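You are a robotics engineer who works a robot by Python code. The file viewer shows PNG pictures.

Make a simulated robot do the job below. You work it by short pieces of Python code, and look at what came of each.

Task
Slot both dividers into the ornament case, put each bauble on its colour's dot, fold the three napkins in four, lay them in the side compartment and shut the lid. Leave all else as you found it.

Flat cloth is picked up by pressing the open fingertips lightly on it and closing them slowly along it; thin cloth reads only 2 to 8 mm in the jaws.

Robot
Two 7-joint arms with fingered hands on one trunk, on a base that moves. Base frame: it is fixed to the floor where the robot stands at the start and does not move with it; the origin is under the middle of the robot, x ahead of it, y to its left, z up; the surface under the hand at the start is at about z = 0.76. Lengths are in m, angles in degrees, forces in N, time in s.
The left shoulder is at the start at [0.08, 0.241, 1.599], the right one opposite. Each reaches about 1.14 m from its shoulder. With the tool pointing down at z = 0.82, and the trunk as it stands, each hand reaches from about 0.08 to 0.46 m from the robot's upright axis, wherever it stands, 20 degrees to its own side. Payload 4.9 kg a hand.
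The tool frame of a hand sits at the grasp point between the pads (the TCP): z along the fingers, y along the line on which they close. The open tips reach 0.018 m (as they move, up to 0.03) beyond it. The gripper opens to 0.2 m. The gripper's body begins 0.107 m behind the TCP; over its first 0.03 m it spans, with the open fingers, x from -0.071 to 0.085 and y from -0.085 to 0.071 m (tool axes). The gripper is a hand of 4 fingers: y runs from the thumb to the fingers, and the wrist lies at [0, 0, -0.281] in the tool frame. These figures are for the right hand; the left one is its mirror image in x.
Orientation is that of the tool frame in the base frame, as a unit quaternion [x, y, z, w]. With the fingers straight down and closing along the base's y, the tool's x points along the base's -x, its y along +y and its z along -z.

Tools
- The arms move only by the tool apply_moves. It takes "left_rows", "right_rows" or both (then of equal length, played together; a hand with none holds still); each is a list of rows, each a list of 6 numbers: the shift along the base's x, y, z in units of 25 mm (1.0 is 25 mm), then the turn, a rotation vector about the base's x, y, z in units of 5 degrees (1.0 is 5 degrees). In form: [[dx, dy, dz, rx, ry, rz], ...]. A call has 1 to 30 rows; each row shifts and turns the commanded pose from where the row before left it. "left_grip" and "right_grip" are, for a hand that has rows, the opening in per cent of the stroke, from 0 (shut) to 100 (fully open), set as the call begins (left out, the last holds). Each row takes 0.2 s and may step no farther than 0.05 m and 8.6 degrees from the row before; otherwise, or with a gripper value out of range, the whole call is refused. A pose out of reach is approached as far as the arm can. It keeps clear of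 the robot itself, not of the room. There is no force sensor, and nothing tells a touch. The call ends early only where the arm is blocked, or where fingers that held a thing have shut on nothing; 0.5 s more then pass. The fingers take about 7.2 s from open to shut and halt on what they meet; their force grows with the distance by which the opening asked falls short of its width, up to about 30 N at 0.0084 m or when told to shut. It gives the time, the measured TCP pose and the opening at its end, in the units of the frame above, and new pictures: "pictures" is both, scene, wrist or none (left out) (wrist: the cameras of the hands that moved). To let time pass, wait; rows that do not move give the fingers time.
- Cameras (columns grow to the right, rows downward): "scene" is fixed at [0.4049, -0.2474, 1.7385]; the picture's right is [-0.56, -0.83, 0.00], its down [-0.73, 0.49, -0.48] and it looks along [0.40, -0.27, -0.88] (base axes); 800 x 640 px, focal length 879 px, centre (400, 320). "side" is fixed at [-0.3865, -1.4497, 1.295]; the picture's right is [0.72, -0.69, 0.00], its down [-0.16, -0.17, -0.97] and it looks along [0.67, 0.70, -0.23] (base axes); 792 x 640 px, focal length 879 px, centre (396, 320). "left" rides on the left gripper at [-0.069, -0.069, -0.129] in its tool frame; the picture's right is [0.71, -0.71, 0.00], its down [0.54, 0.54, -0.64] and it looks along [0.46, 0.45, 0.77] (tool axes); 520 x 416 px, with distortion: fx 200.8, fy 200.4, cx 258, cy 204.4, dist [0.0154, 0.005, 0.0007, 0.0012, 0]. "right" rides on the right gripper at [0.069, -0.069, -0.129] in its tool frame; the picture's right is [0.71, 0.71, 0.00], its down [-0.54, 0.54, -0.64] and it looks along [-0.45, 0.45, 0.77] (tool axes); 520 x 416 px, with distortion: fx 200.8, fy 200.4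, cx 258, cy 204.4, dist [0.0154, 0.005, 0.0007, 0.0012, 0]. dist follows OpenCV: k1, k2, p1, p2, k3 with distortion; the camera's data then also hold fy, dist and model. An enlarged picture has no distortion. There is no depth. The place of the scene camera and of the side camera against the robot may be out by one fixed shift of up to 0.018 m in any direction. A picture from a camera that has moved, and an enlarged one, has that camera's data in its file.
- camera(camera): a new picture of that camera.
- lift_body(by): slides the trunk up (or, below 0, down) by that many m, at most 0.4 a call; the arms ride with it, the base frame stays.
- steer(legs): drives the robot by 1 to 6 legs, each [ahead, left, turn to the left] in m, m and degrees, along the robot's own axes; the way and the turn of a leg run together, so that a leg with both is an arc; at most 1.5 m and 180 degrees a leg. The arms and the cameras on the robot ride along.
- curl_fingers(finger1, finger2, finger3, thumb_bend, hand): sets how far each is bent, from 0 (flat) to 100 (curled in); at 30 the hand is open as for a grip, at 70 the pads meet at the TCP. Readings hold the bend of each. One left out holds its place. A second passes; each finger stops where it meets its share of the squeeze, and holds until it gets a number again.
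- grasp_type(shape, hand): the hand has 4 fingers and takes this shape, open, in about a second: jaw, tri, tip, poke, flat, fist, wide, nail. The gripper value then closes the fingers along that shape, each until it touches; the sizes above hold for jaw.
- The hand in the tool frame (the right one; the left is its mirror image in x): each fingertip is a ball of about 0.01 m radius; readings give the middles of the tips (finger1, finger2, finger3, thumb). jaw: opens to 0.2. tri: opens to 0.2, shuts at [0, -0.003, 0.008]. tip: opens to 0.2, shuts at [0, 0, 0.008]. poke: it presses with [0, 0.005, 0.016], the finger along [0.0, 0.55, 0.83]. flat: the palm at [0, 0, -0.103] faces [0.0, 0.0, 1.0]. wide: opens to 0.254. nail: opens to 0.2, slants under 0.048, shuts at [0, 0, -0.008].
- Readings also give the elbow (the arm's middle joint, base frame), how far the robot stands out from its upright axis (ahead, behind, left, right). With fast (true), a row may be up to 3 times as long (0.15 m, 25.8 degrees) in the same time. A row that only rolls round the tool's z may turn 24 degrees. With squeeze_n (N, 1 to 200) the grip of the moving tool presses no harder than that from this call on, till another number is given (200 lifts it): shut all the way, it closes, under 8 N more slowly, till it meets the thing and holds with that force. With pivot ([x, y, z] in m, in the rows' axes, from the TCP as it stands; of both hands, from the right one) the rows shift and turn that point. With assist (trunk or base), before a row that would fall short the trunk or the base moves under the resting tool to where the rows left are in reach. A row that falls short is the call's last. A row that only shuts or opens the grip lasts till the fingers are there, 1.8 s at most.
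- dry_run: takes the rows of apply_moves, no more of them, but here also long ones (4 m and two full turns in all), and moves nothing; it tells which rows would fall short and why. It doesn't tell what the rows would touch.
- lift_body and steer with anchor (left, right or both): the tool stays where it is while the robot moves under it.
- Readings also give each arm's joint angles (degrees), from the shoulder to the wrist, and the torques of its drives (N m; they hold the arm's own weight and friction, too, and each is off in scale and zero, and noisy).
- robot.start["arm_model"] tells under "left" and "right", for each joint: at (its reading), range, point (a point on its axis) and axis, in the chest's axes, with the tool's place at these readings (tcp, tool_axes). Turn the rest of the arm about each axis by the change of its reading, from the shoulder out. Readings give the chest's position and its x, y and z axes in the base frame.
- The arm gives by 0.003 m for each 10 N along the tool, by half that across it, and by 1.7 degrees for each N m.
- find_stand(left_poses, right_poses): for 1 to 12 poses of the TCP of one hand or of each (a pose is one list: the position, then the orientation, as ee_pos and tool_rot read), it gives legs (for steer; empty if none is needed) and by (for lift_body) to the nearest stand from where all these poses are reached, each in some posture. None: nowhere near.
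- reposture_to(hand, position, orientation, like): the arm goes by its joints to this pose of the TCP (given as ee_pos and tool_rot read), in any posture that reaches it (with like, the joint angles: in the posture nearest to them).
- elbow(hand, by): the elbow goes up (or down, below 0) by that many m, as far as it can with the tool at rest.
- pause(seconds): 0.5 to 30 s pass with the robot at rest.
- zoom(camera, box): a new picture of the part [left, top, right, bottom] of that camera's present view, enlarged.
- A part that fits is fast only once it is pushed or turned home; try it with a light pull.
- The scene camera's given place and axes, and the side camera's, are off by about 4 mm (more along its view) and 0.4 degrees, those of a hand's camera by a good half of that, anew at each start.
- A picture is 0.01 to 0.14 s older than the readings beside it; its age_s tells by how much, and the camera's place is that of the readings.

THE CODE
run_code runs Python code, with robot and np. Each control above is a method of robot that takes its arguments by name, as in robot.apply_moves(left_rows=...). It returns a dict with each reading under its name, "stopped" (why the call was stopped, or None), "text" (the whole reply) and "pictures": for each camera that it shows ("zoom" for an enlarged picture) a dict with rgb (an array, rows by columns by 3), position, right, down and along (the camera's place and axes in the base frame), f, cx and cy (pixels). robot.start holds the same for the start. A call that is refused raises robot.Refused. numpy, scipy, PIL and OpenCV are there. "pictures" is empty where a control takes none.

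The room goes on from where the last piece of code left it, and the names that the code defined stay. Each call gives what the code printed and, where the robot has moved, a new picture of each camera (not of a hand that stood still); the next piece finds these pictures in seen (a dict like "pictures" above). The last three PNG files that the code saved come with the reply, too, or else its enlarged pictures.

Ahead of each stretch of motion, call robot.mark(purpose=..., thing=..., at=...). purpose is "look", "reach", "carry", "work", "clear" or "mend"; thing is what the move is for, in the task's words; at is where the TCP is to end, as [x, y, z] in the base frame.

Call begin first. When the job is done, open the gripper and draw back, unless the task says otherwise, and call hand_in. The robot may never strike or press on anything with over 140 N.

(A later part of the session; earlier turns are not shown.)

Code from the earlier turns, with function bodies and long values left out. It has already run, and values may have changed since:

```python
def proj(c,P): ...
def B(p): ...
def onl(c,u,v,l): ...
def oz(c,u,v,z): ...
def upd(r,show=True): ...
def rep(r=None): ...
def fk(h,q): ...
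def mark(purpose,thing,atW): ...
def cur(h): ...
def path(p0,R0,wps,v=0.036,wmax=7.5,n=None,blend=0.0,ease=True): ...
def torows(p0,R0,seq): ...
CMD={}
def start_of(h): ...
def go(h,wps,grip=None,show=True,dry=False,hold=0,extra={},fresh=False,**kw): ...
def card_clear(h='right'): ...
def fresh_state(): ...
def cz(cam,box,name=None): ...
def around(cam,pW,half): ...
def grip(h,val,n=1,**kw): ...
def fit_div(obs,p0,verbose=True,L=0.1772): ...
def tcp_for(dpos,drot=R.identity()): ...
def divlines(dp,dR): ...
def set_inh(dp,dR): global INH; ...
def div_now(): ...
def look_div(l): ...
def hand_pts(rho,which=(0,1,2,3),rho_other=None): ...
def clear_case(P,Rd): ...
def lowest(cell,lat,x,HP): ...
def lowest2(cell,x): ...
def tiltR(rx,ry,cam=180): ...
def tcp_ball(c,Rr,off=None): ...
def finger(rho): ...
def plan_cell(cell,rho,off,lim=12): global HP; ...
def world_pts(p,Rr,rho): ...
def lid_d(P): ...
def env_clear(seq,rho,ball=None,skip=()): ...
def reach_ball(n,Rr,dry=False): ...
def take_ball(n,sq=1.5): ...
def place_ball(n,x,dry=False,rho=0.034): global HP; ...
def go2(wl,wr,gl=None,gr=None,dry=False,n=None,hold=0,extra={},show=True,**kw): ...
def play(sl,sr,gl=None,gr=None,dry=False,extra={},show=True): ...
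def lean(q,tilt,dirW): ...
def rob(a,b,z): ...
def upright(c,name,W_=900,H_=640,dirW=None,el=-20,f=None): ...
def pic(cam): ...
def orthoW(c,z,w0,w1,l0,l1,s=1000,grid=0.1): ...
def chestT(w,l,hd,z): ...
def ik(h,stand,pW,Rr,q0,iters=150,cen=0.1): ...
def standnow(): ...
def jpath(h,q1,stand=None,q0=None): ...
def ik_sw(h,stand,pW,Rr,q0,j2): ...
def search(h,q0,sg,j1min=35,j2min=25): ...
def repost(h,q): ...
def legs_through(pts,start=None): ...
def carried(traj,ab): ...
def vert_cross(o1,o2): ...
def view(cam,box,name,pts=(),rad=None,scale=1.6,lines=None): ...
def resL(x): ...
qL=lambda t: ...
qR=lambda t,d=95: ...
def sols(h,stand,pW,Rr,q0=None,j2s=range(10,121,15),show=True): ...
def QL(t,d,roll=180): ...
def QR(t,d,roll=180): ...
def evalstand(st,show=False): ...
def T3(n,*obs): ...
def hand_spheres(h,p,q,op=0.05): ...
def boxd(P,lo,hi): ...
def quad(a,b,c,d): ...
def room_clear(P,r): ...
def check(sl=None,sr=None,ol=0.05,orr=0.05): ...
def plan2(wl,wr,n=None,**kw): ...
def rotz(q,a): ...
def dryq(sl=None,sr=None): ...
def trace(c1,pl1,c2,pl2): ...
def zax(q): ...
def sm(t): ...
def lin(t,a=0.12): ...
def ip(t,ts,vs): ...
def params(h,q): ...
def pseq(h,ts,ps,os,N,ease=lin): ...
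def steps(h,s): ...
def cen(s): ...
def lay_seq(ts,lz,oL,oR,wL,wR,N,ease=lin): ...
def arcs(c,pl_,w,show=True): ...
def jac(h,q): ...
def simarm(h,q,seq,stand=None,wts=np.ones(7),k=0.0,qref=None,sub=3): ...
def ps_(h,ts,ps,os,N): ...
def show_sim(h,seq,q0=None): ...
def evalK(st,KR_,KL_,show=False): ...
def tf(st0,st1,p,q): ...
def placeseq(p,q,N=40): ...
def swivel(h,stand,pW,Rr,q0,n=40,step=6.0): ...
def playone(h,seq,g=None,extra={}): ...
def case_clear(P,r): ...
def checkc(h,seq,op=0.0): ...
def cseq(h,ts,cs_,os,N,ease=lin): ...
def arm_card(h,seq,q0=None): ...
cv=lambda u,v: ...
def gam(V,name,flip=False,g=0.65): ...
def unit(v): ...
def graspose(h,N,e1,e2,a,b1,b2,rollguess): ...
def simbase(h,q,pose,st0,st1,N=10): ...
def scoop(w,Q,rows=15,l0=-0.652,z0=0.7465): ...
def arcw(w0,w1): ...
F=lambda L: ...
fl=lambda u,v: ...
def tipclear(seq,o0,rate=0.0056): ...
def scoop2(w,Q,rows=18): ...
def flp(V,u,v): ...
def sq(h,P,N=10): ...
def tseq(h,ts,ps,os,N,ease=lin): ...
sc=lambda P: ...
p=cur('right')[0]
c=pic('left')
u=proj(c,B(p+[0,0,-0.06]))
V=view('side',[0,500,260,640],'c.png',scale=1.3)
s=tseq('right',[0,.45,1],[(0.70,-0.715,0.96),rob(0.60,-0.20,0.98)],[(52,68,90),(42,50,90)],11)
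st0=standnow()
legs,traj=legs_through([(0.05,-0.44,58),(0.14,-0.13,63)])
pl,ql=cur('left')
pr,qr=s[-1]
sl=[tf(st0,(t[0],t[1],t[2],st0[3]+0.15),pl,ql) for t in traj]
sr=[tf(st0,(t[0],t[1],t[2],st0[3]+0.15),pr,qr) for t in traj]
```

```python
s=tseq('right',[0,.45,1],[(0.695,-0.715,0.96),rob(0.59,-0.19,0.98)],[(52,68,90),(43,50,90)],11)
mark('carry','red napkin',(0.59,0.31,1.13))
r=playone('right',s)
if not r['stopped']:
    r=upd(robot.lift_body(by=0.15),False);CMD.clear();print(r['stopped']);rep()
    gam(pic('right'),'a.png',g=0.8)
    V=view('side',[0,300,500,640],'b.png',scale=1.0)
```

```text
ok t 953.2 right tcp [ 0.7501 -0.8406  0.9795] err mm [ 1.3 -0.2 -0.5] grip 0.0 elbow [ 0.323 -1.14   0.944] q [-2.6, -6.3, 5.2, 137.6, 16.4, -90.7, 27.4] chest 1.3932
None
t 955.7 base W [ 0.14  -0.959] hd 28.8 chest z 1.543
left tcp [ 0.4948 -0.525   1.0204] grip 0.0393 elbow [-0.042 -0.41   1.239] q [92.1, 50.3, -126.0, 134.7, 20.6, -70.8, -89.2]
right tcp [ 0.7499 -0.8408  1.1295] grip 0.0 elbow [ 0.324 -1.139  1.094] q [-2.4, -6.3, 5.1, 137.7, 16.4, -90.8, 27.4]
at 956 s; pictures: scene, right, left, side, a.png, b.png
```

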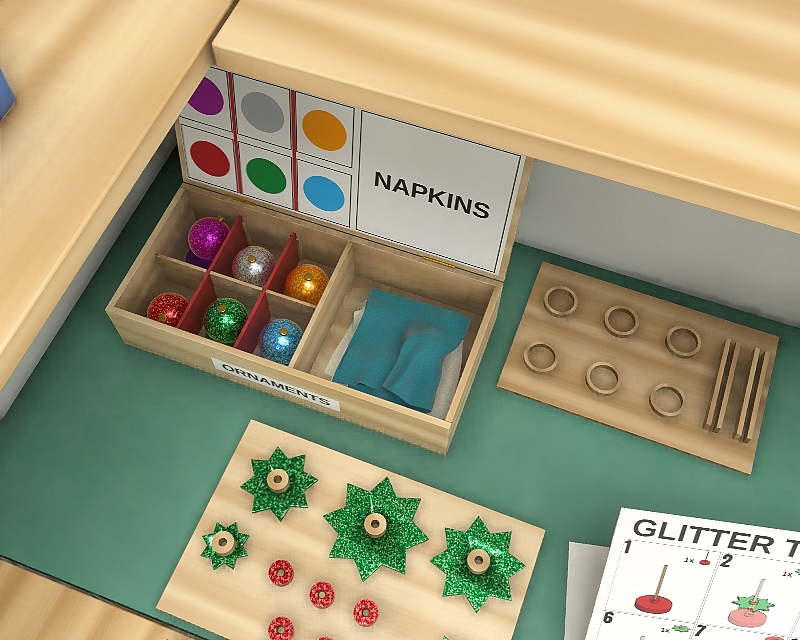

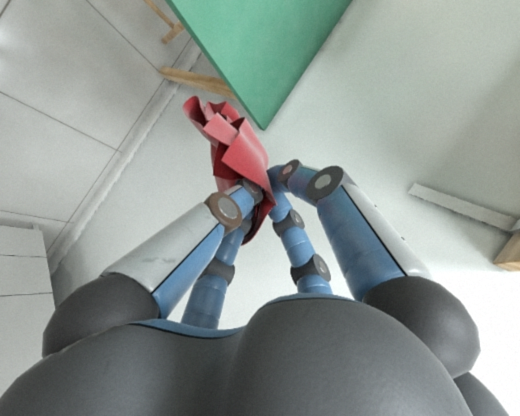

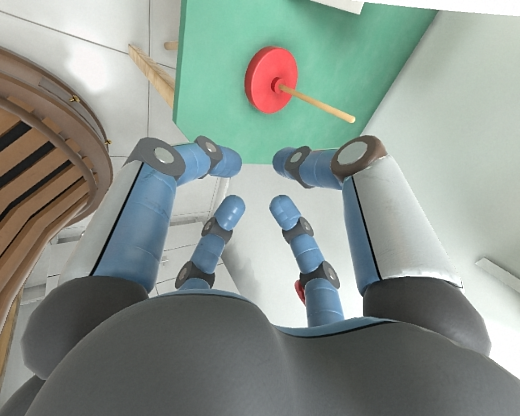

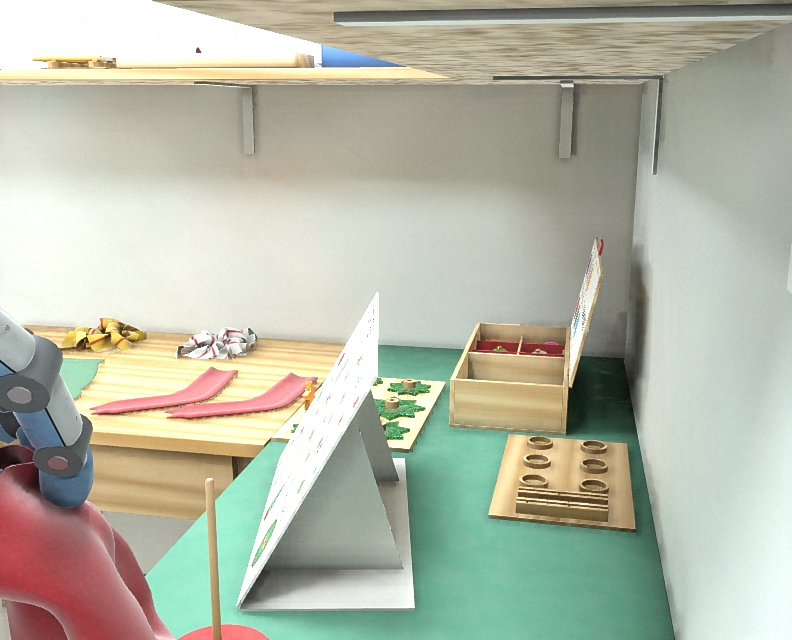

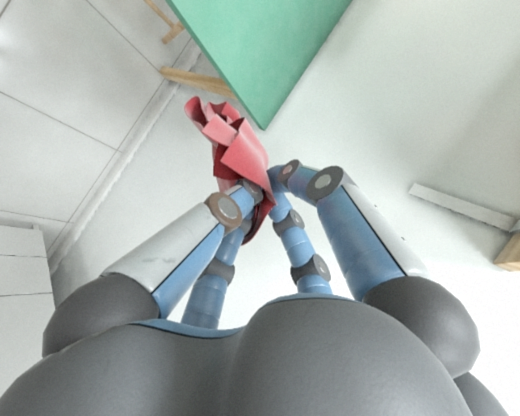

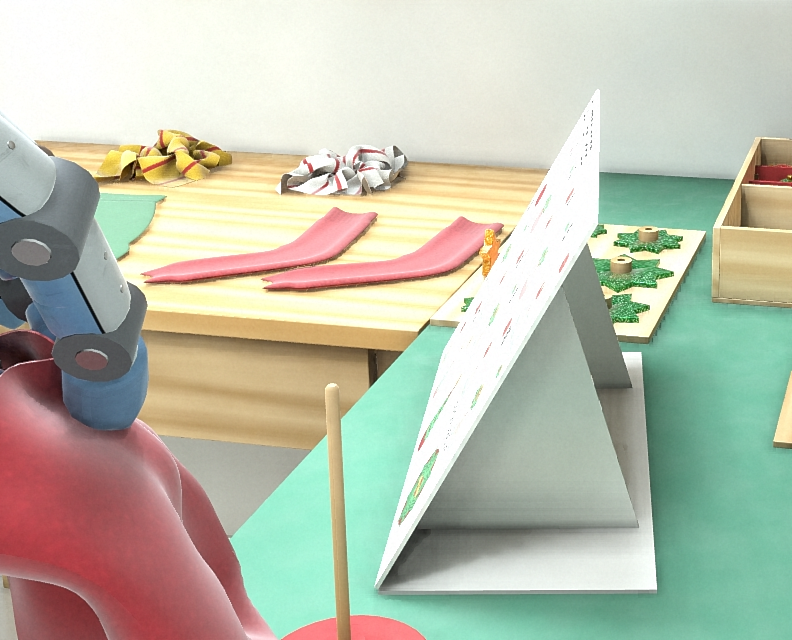

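```python
st0=standnow()
legs,traj=legs_through([(0.05,-0.44,58),(0.14,-0.13,63)])
pl,ql=cur('left');pr,qr=cur('right')
sl=[tf(st0,(t[0],t[1],t[2],st0[3]),pl,ql) for t in traj]
sr=[tf(st0,(t[0],t[1],t[2],st0[3]),pr,qr) for t in traj]
check(sl,sr,0.04,0.0)
mark('carry','red napkin',sr[-1][0])
r=upd(robot.steer(legs=legs),False);CMD.clear();print(r['stopped']);print(r['text'][:400]);rep()
p=cur('right')[0]
c=pic('side');u=proj(c,B(p+[0,0,-0.05]));print(u)
V=view('side',[int(u[0]-90),int(u[1]-80),int(u[0]+90),int(u[1]+80)],'a.png',scale=1.2)
V=view('right',[140,70,300,250],'b.png',scale=1.4);gam(V,'b.png',g=0.8)
```

```text
clear: {'Rshelf': (0.04, 1)}
None
time: 961.9
left_ee_pos: [0.4568, 0.0857, 1.0205]
left_tool_rot: [0.886, -0.372, 0.269, -0.057]
left_grip_width: 0.0393
left_shape: jaw
left_bend: [62.0, 62.0, 62.0, 62.0]
left_fingertips: [[-0.0302, 0.0006, 0.0088], [-0.0004, 0.0294, 0.0085], [0.0293, 0.0002, 0.0072], [0.0005, -0.029, 0.009]]
left_joint angles: [92.1, 50.3, -126.0, 134.8, 20.6, -70.8, -89.2]
left_joint torques: [-0.39, 13.98, 10.
t 961.9 base W [ 0.147 -0.133] hd 63.2 chest z 1.5431
left tcp [0.1915 0.4235 1.0205] grip 0.0393 elbow [-0.317  0.215  1.239] q [92.1, 50.3, -126.0, 134.8, 20.6, -70.8, -89.2]
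right tcp [0.5803 0.3074 1.1299] grip 0.0 elbow [ 0.397 -0.181  1.094] q [-2.4, -6.4, 5.1, 137.7, 16.7, -90.6, 27.5]
[335.9534 233.0292]
at 962 s; pictures: scene, right, left, side, a.png, b.png
```

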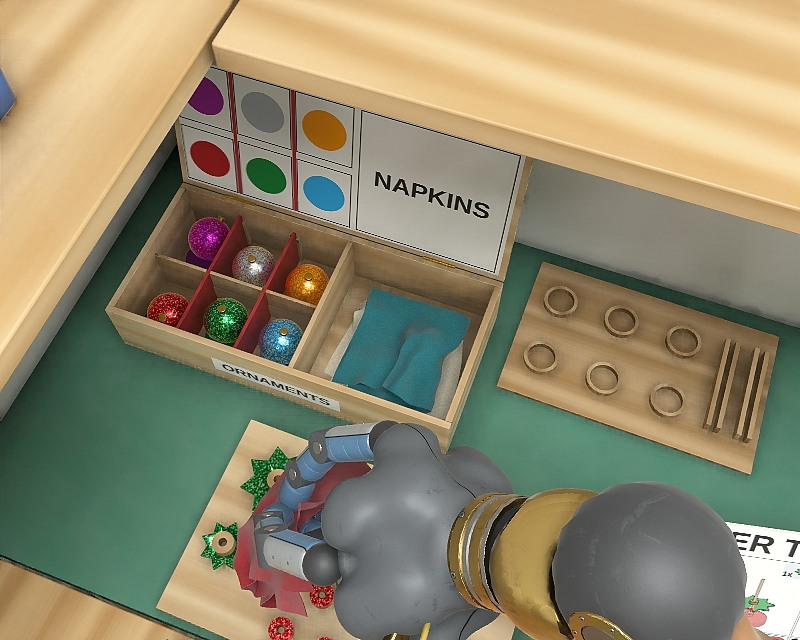

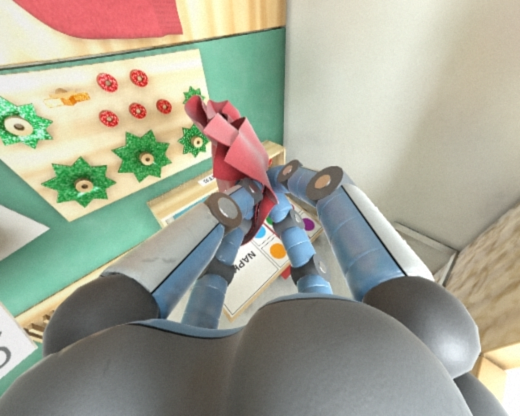

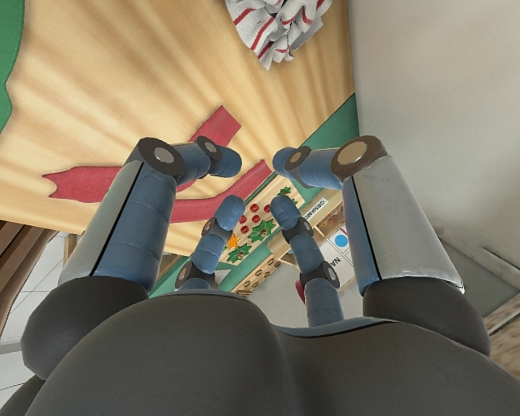

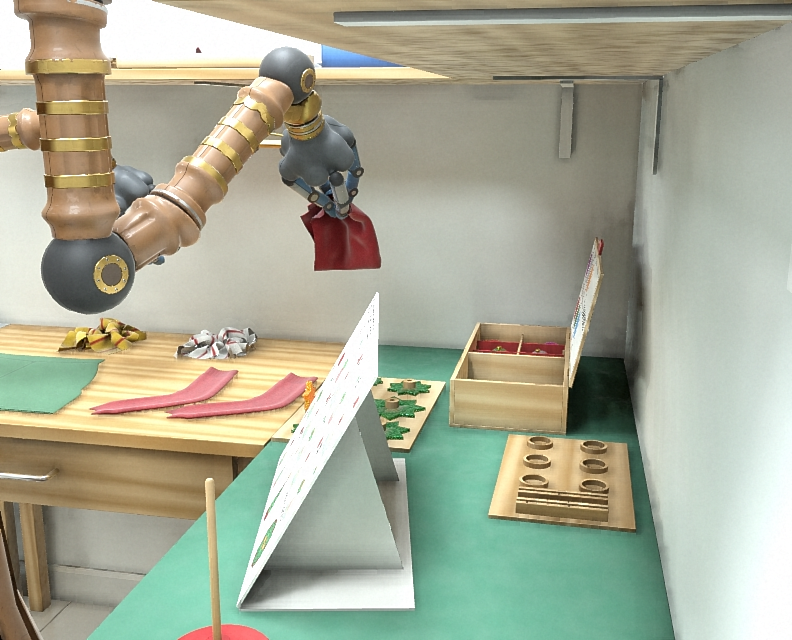

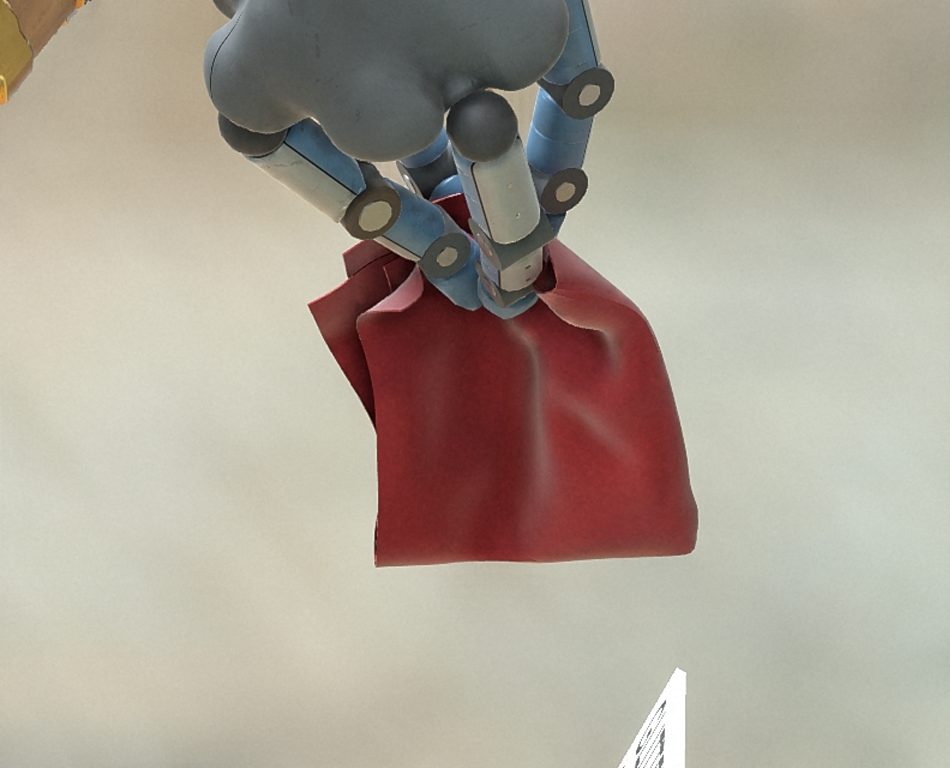

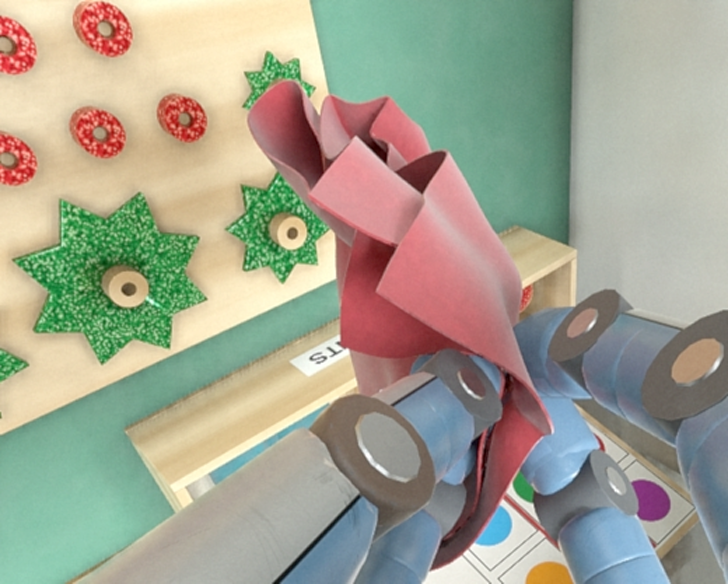

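```python
p,q=cur('right');print(params('right',q),cen((p,q)))
V=view('side',[int(u[0]-90),int(u[1]-80),int(u[0]+90),int(u[1]+80)],'a.png',scale=1.2,pts=[cen((p,q))])
for uv in [(376,566),(695,552),(308,305),(358,325),(345,255),(650,320),(535,562)]:
    print(uv,onl(V,*uv,0.31).round(3),onl(V,*uv,0.34).round(3))
V2=view('scene',[200,400,420,640],'b.png',scale=1.2,pts=[cen((p,q))])
V3=view('scene',[300,240,520,440],'c.png',scale=1.2)
```

```text
(np.float64(42.98370474995327), np.float64(84.42168904940087), np.float64(90.06962192021909)) [0.5808 0.3129 1.124 ]
(376, 566) [0.54  0.31  1.012] [0.531 0.34  1.006]
(695, 552) [0.659 0.31  1.022] [0.652 0.34  1.016]
(308, 305) [0.516 0.31  1.106] [0.507 0.34  1.103]
(358, 325) [0.535 0.31  1.1  ] [0.526 0.34  1.096]
(345, 255) [0.53  0.31  1.125] [0.521 0.34  1.121]
(650, 320) [0.642 0.31  1.104] [0.635 0.34  1.101]
(535, 562) [0.599 0.31  1.016] [0.592 0.34  1.01 ]
at 962 s; pictures: a.png, b.png, c.png
```

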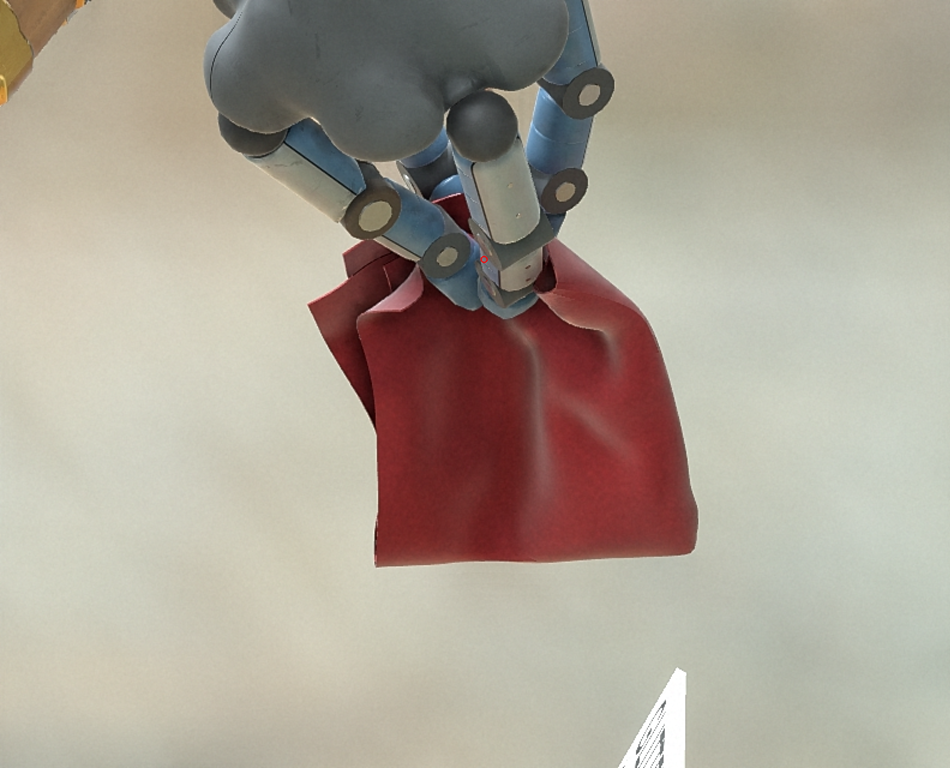

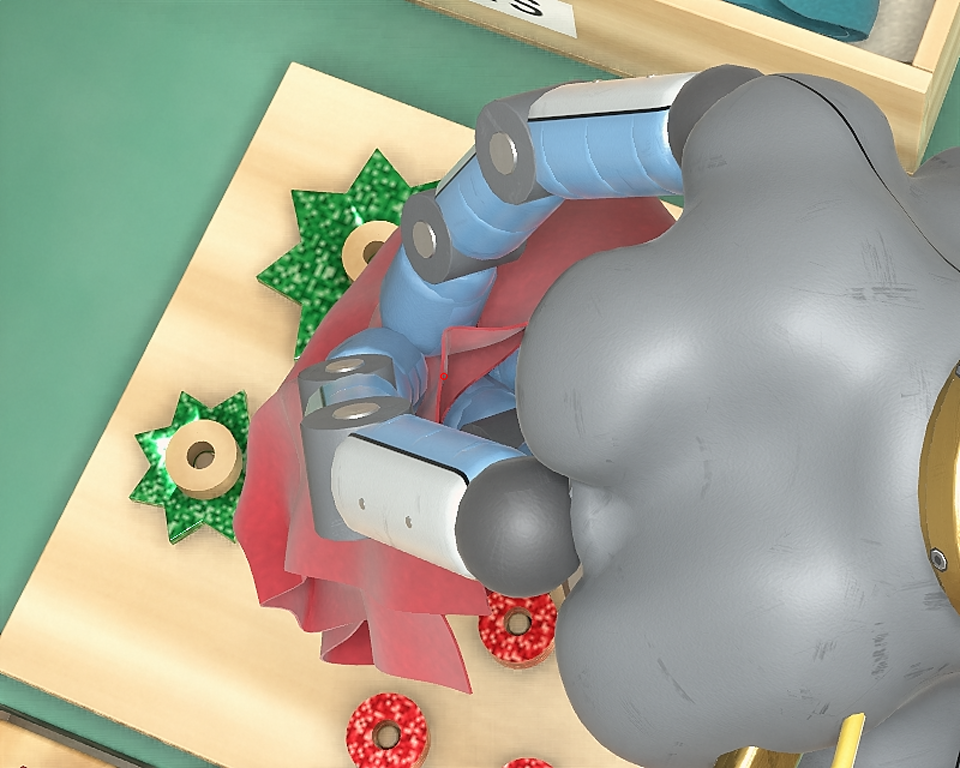

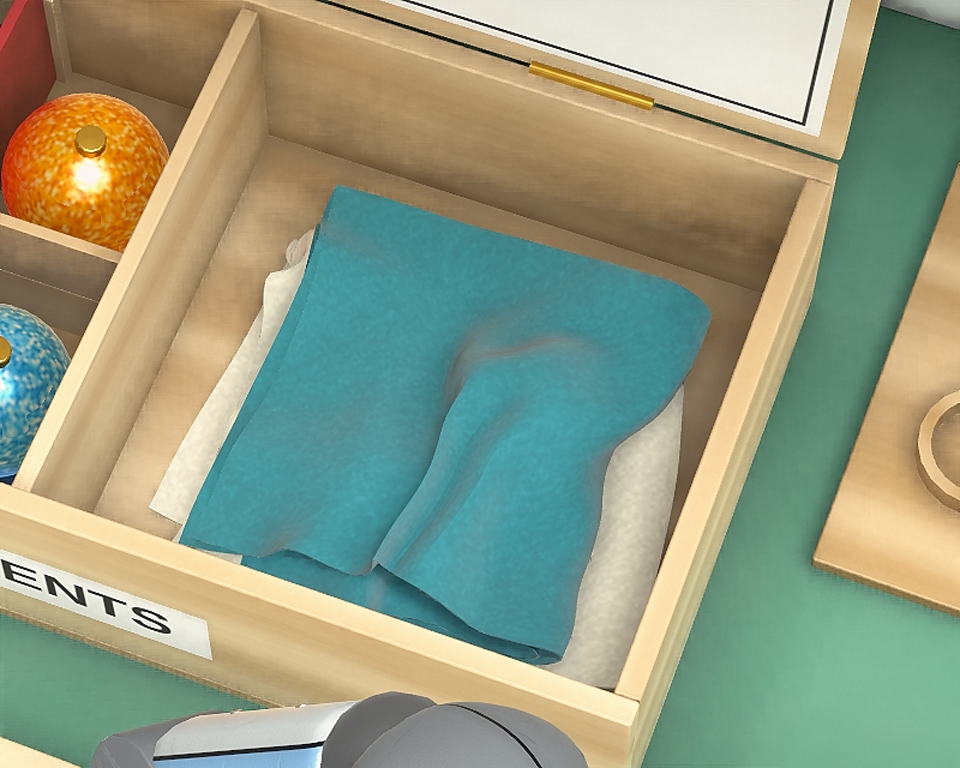

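```python
lc=0.359
s=cseq('right',[0,.5,.8,1],[(0.77,0.365,1.04),(0.895,lc,0.99),(0.922,lc,0.935)],[(42,22,90),(38,0,90),(35,0,90)],20)
print(steps('right',s));check(sr=s,orr=0.0);checkc('right',s);show_sim('right',s);arm_card('right',s);ok=dryq(sr=s)
full=s+[(np.array(c)-0.008*zax(QR(*o)),QR(*o)) for c,o in [((0.928,lc,0.908),(35,0,90)),((0.918,lc,0.897),(34,0,90)),((0.906,lc,0.877),(34,0,90)),((0.889,lc,0.85),(31,0,90)),((0.872,lc,0.826),(21,0,90))]]
checkc('right',full)
```

```text
(np.float64(0.029), np.float64(8.1))
clear: {'Rshelf': (0.054, 14)}
case: {}
right end [  2.  25.   8.  73. -31. -77. 100.] elbow [0.51 0.02 1.16] min margin [102.  60. 139.  10. 130.  25.  72.] J2 range -6.0 25.0
arm-card 0.12 arm-shelf 0.052
20 every row is in reach
case: {'front': (0.013, 24), 'side': (0.044, 24), 'part': (0.04, 24), 'floor': (0.047, 24)}
at 962 s; pictures: scene, side
```

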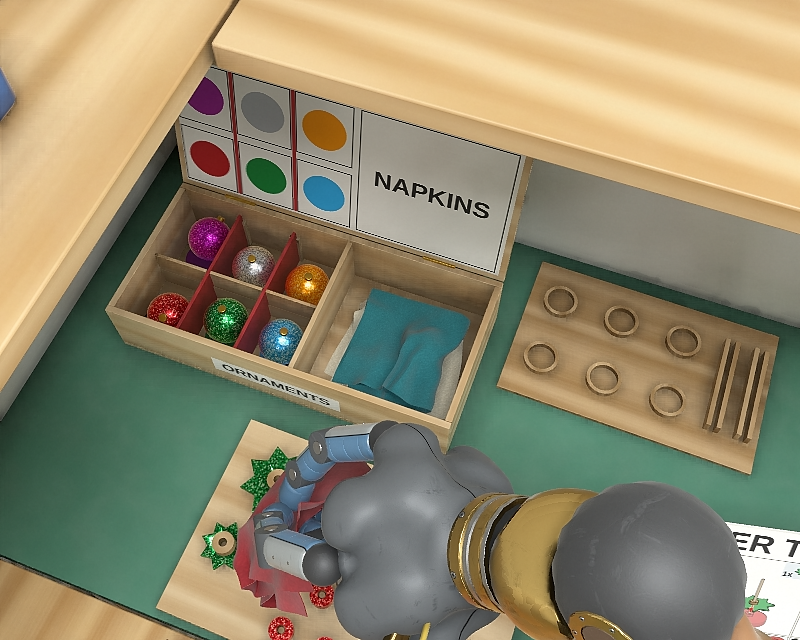

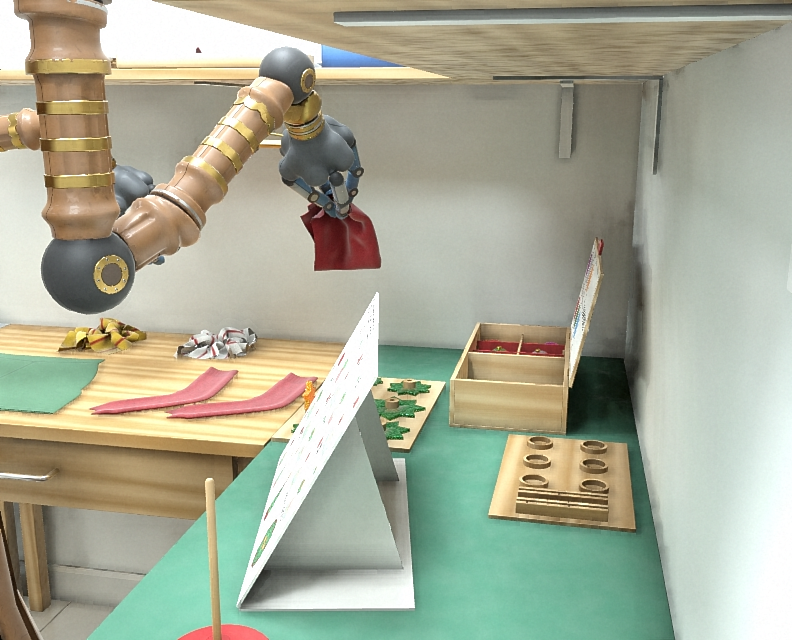

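```python
s=cseq('right',[0,.5,.8,1],[(0.77,0.365,1.04),(0.893,lc,0.99),(0.917,lc,0.94)],[(42,22,90),(38,0,90),(35,0,90)],20)
mark('carry','red napkin',(0.869,lc,0.833))
playone('right',s)
V=view('side',[440,230,620,430],'a.png',scale=1.2,pts=[cen(cur('right'))])
V2=view('scene',[300,200,540,440],'b.png',scale=1.2)
V3=view('right',[110,40,330,260],'c.png',scale=1.4);gam(V3,'c.png',g=0.8)
```

```text
ok t 966.4 right tcp [0.9128 0.3583 0.9461] err mm [ 0.4 -0.7 -0.5] grip 0.0 elbow [0.507 0.018 1.151] q [1.6, 24.0, 7.8, 75.5, -31.5, -78.0, 99.4] chest 1.5431
at 967 s; pictures: scene, right, side, a.png, b.png, c.png
```

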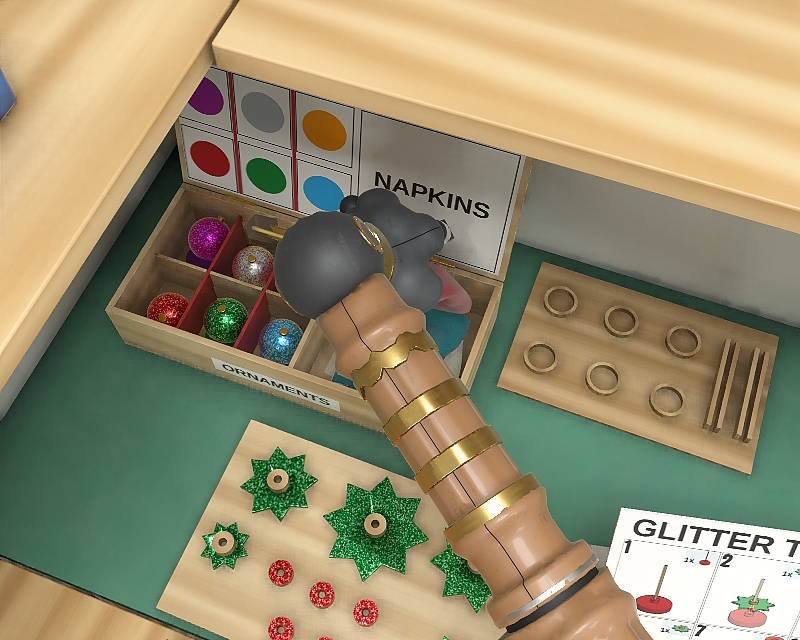

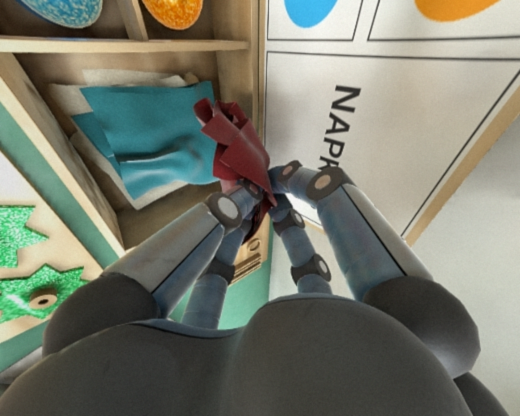

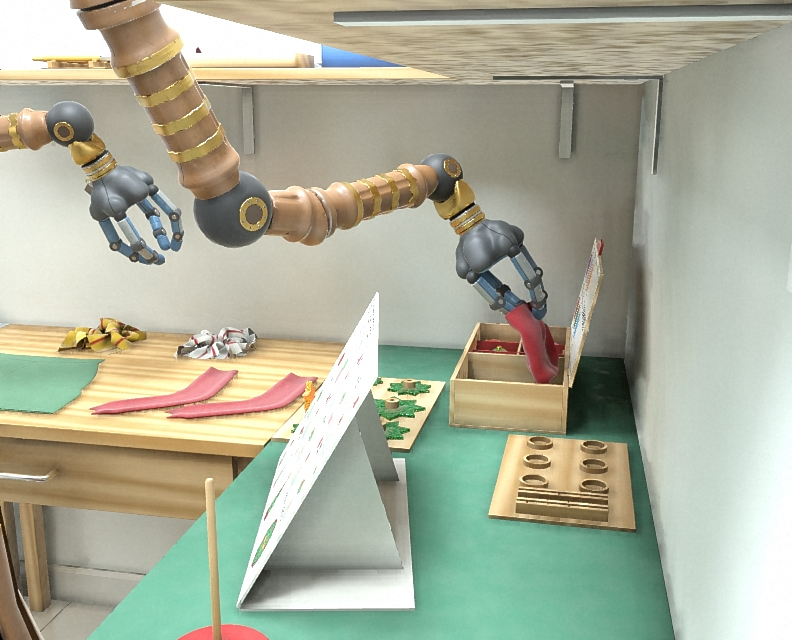

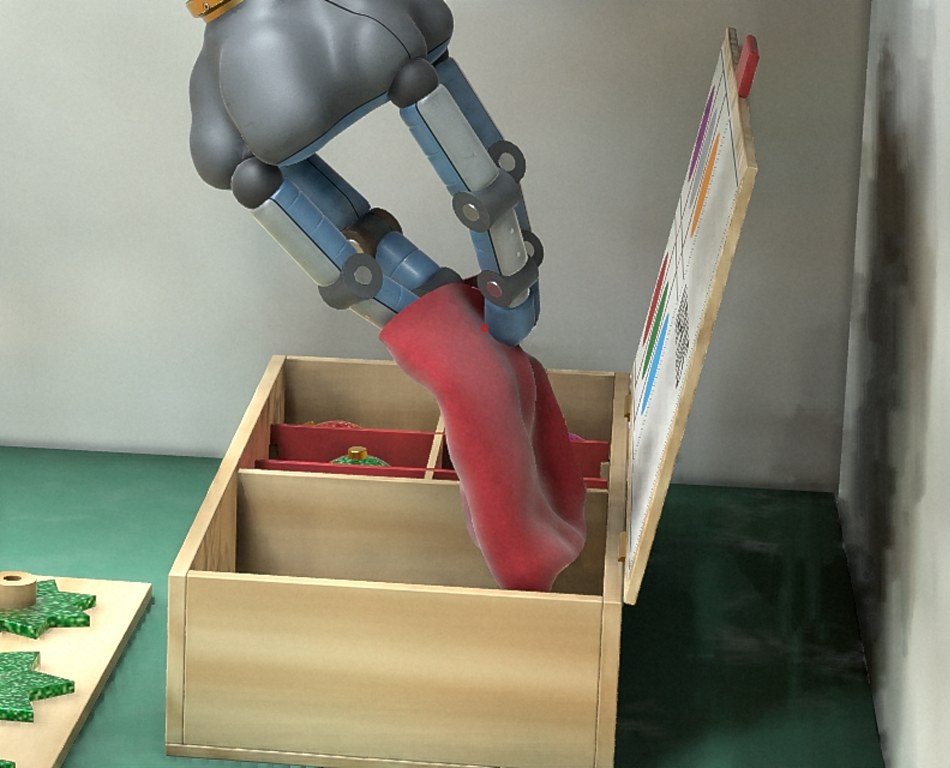

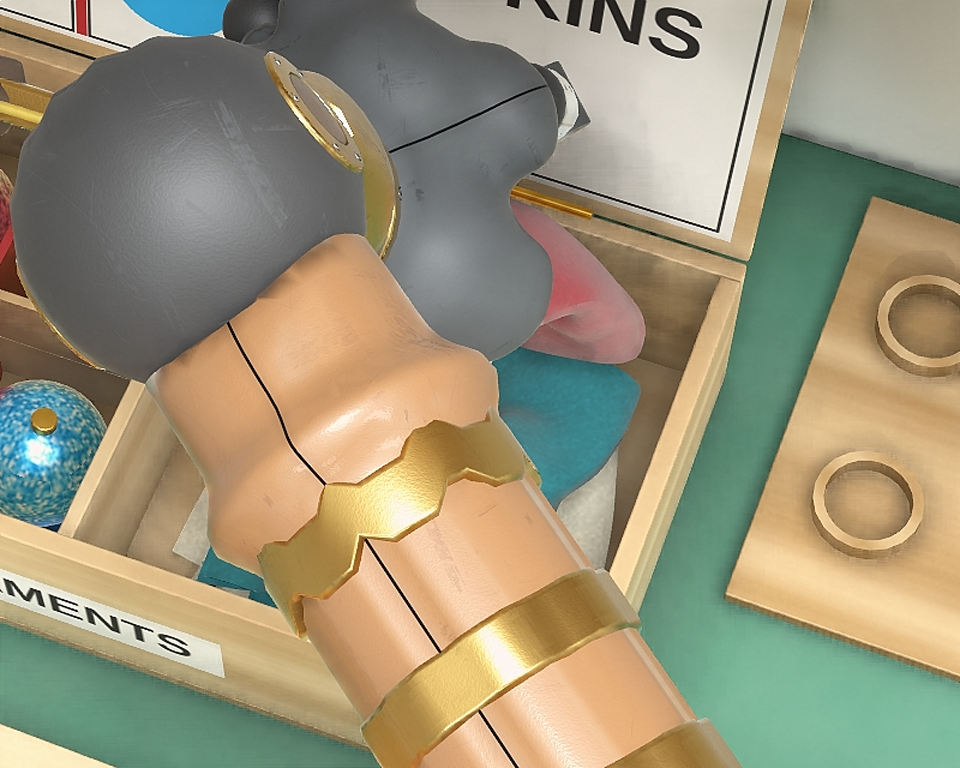

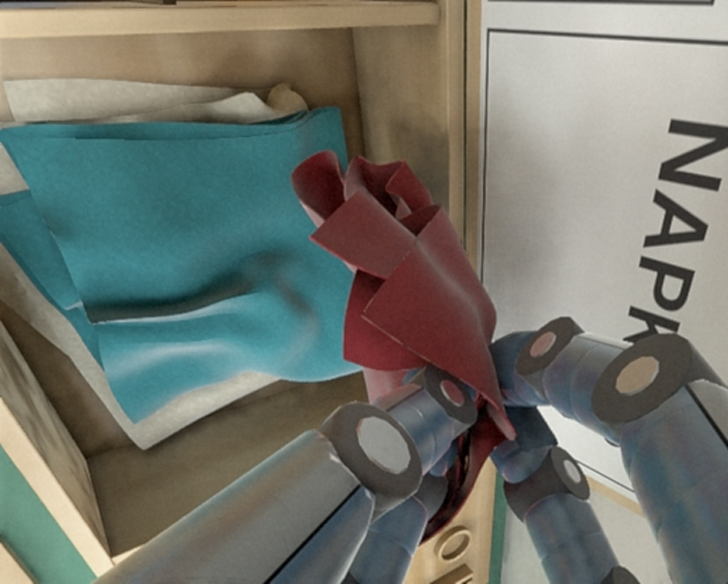

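```python
print(onl(V,585,530,0.35).round(3),onl(V,520,590,0.29).round(3),oz(V2,643,335,0.84).round(3))
s=cseq('right',[0,.25,.38,.55,.77,1],[(0.926,lc,0.908),(0.922,lc,0.892),(0.908,lc,0.872),(0.889,lc,0.847),(0.871,lc,0.823)],[(35,0,90),(34,0,90),(33,0,90),(29,0,90),(19,0,90)],14)
print(steps('right',s));checkc('right',s);check(sr=s,orr=0.0);show_sim('right',s);arm_card('right',s);ok=dryq(sr=s)
if ok:
    mark('carry','red napkin',s[-1][0])
    playone('right',s)
    V=view('side',[440,230,620,430],'a.png',scale=1.2,pts=[cen(cur('right'))])
    V2=view('scene',[300,200,540,440],'b.png',scale=1.2)
    V3=view('right',[90,20,400,280],'c.png',scale=1.4);gam(V3,'c.png',g=0.7)
```

```text
[0.967 0.35  0.85 ] [0.94  0.29  0.838] [0.946 0.286 0.84 ]
(np.float64(0.012), np.float64(3.6))
case: {'front': (0.013, 13), 'side': (0.044, 13), 'part': (0.039, 13), 'floor': (0.045, 13)}
clear: {'Rtable': (0.05, 13)}
right end [  2.  27.  11.  59. -20. -74.  99.] elbow [0.52 0.04 1.17] min margin [104.  90. 136.  57. 132.  38.  68.] J2 range 24.0 27.0
arm-card 0.099 arm-shelf 0.089
14 every row is in reach
ok t 969.8 right tcp [0.8687 0.3586 0.83  ] err mm [ 0.3 -0.4 -0.6] grip 0.0 elbow [0.52  0.034 1.163] q [2.0, 27.0, 11.6, 60.0, -20.5, -74.5, 98.7] chest 1.5431
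at 970 s; pictures: scene, right, side, a.png, b.png, c.png
```

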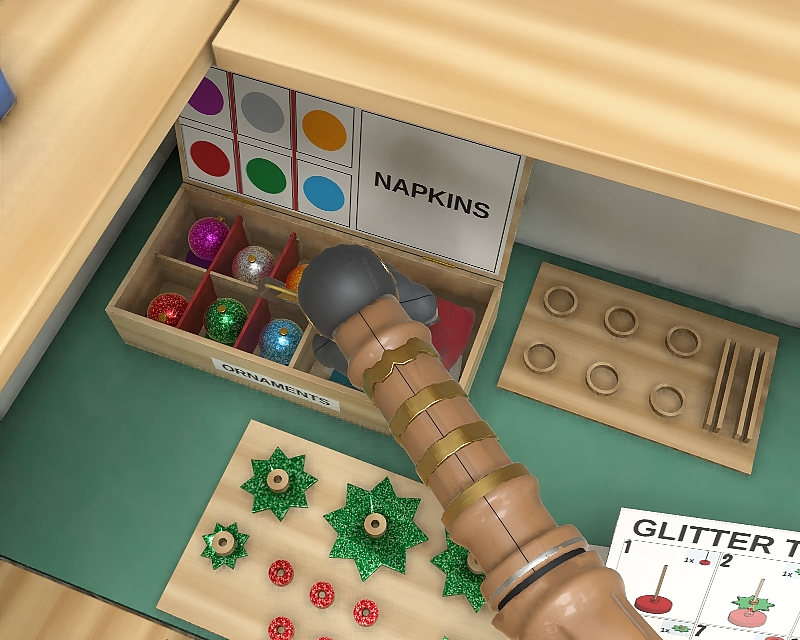

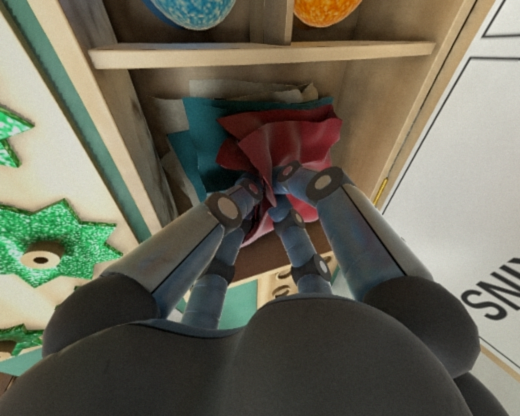

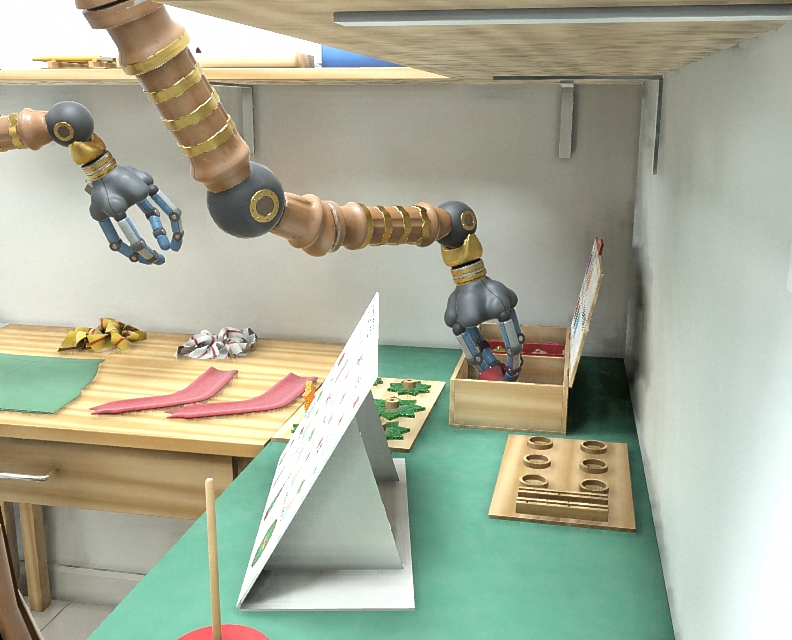

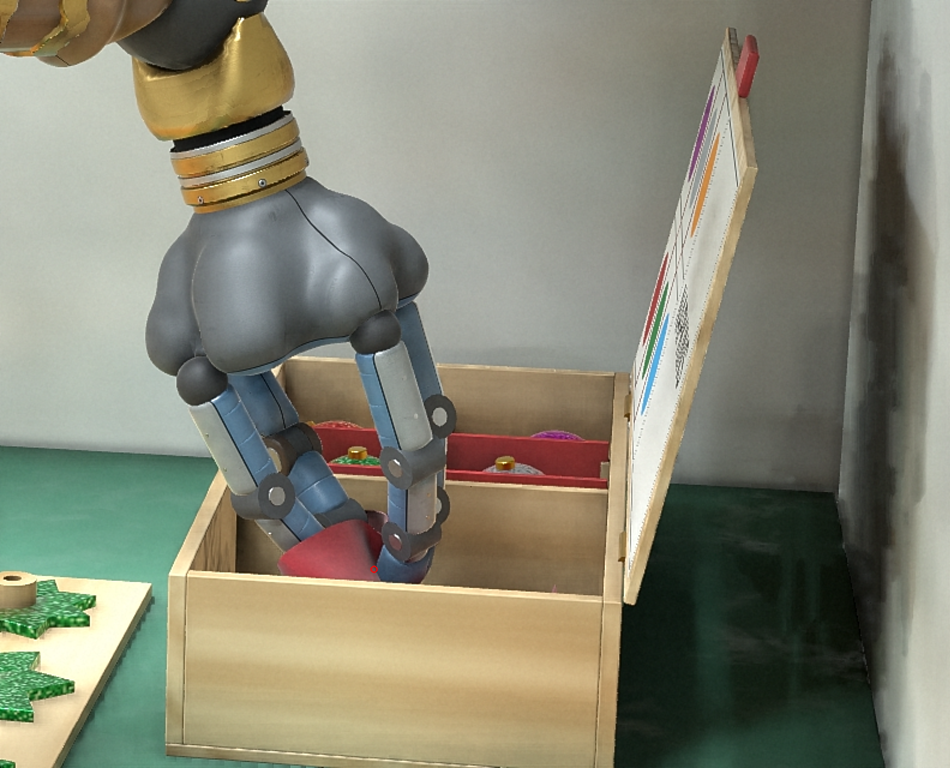

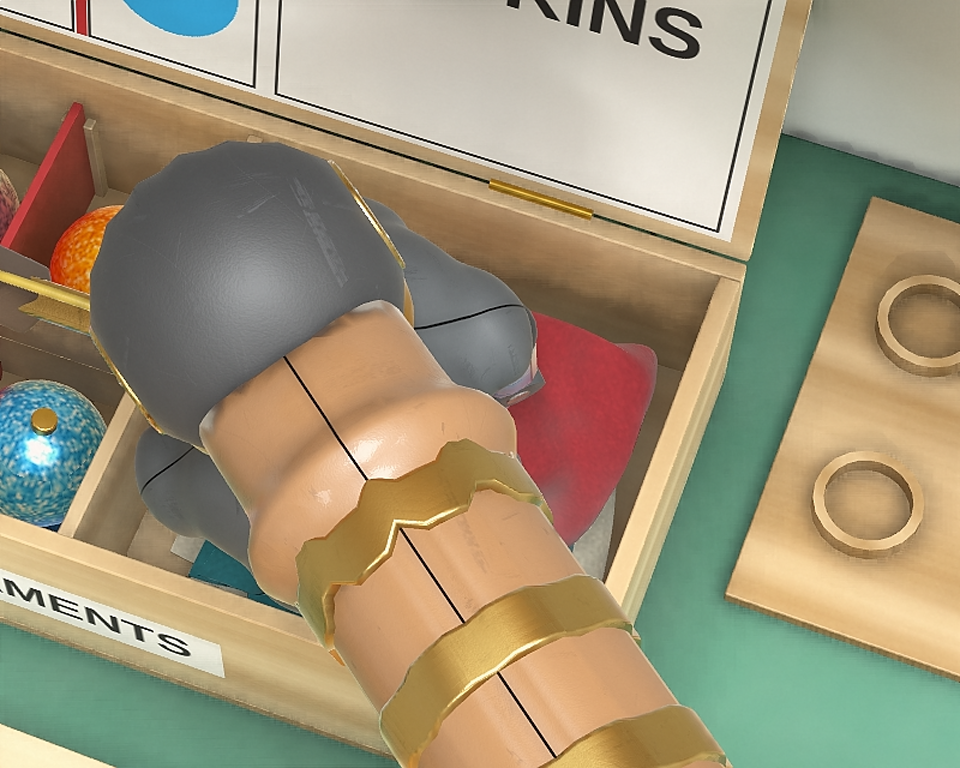

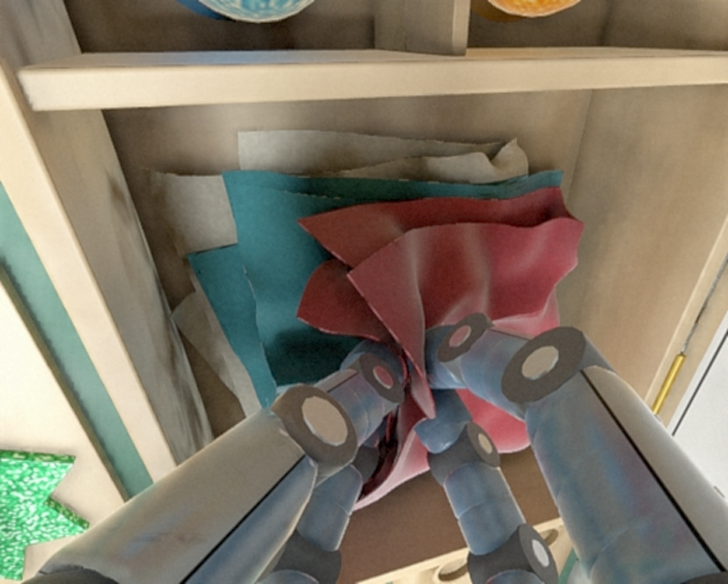

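```python
s=cseq('right',[0,.25,.42,.6,.78,1],[(0.869,lc,0.823),(0.862,lc,0.841),(0.847,lc,0.871),(0.825,lc,0.909),(0.785,lc,0.965)],[(16,0,90),(18,0,90),(22,0,90),(26,0,90),(34,0,90)],16)
ops=np.minimum(0.03,0.028*0.2*np.arange(1,17)*1.0)
print(steps('right',s));checkc('right',s,ops);check(sr=s,orr=0.03);show_sim('right',s);arm_card('right',s);ok=dryq(sr=s)
```

```text
(np.float64(0.022), np.float64(2.6))
case: {'front': (0.01, 4), 'side': (0.039, 4), 'part': (0.035, 4), 'floor': (0.043, 3)}
clear: {'Rtable': (0.046, 0)}
right end [ -8.  17.   5.  90. -32. -91. 106.] elbow [ 0.46 -0.01  1.13] min margin [ 99.  83. 135.  55. 132.  24.  66.] J2 range 17.0 29.0
arm-card 0.099 arm-shelf 0.073
16 every row is in reach
at 970 s; pictures: scene, side
```

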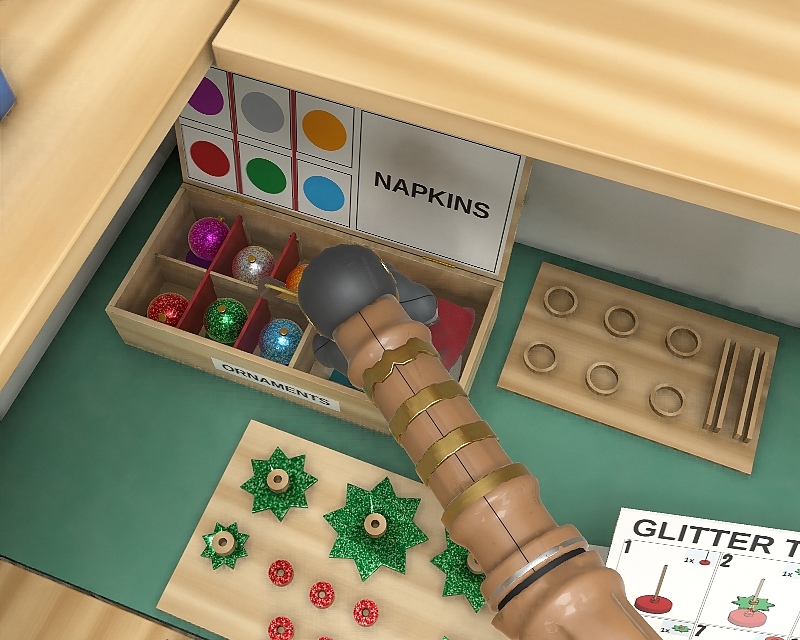

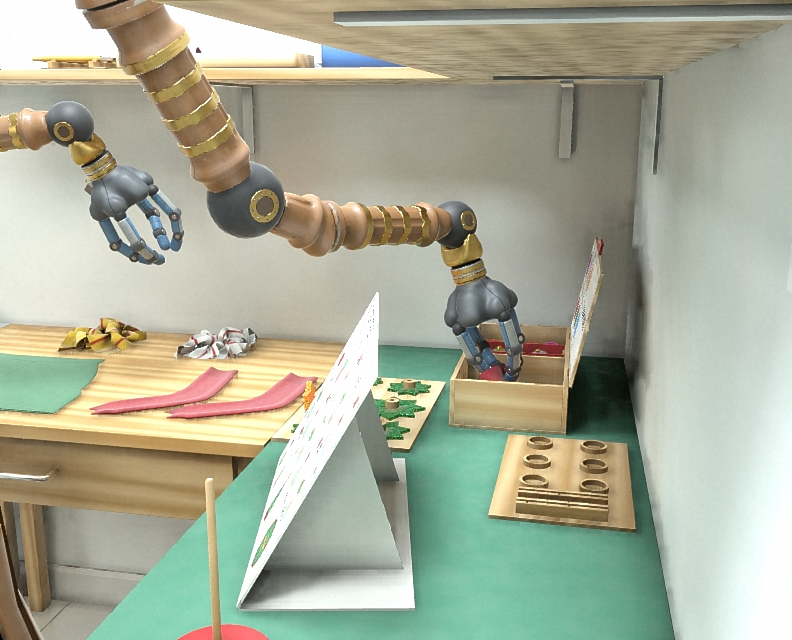

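```python
mark('clear','red napkin',s[-1][0])
playone('right',s,g=15)
V=view('side',[440,230,620,430],'a.png',scale=1.2)
V2=view('scene',[300,200,540,440],'b.png',scale=1.2)
V3=view('right',[90,20,400,280],'c.png',scale=1.4);gam(V3,'c.png',g=0.7)
```

```text
ok t 973.6 right tcp [0.781  0.3587 0.9712] err mm [ 0.5 -0.3 -0.4] grip 0.0295 elbow [ 0.455 -0.016  1.126] q [-8.2, 16.4, 5.7, 90.5, -32.2, -90.7, 105.3] chest 1.5431
at 974 s; pictures: scene, right, side, a.png, b.png, c.png
```

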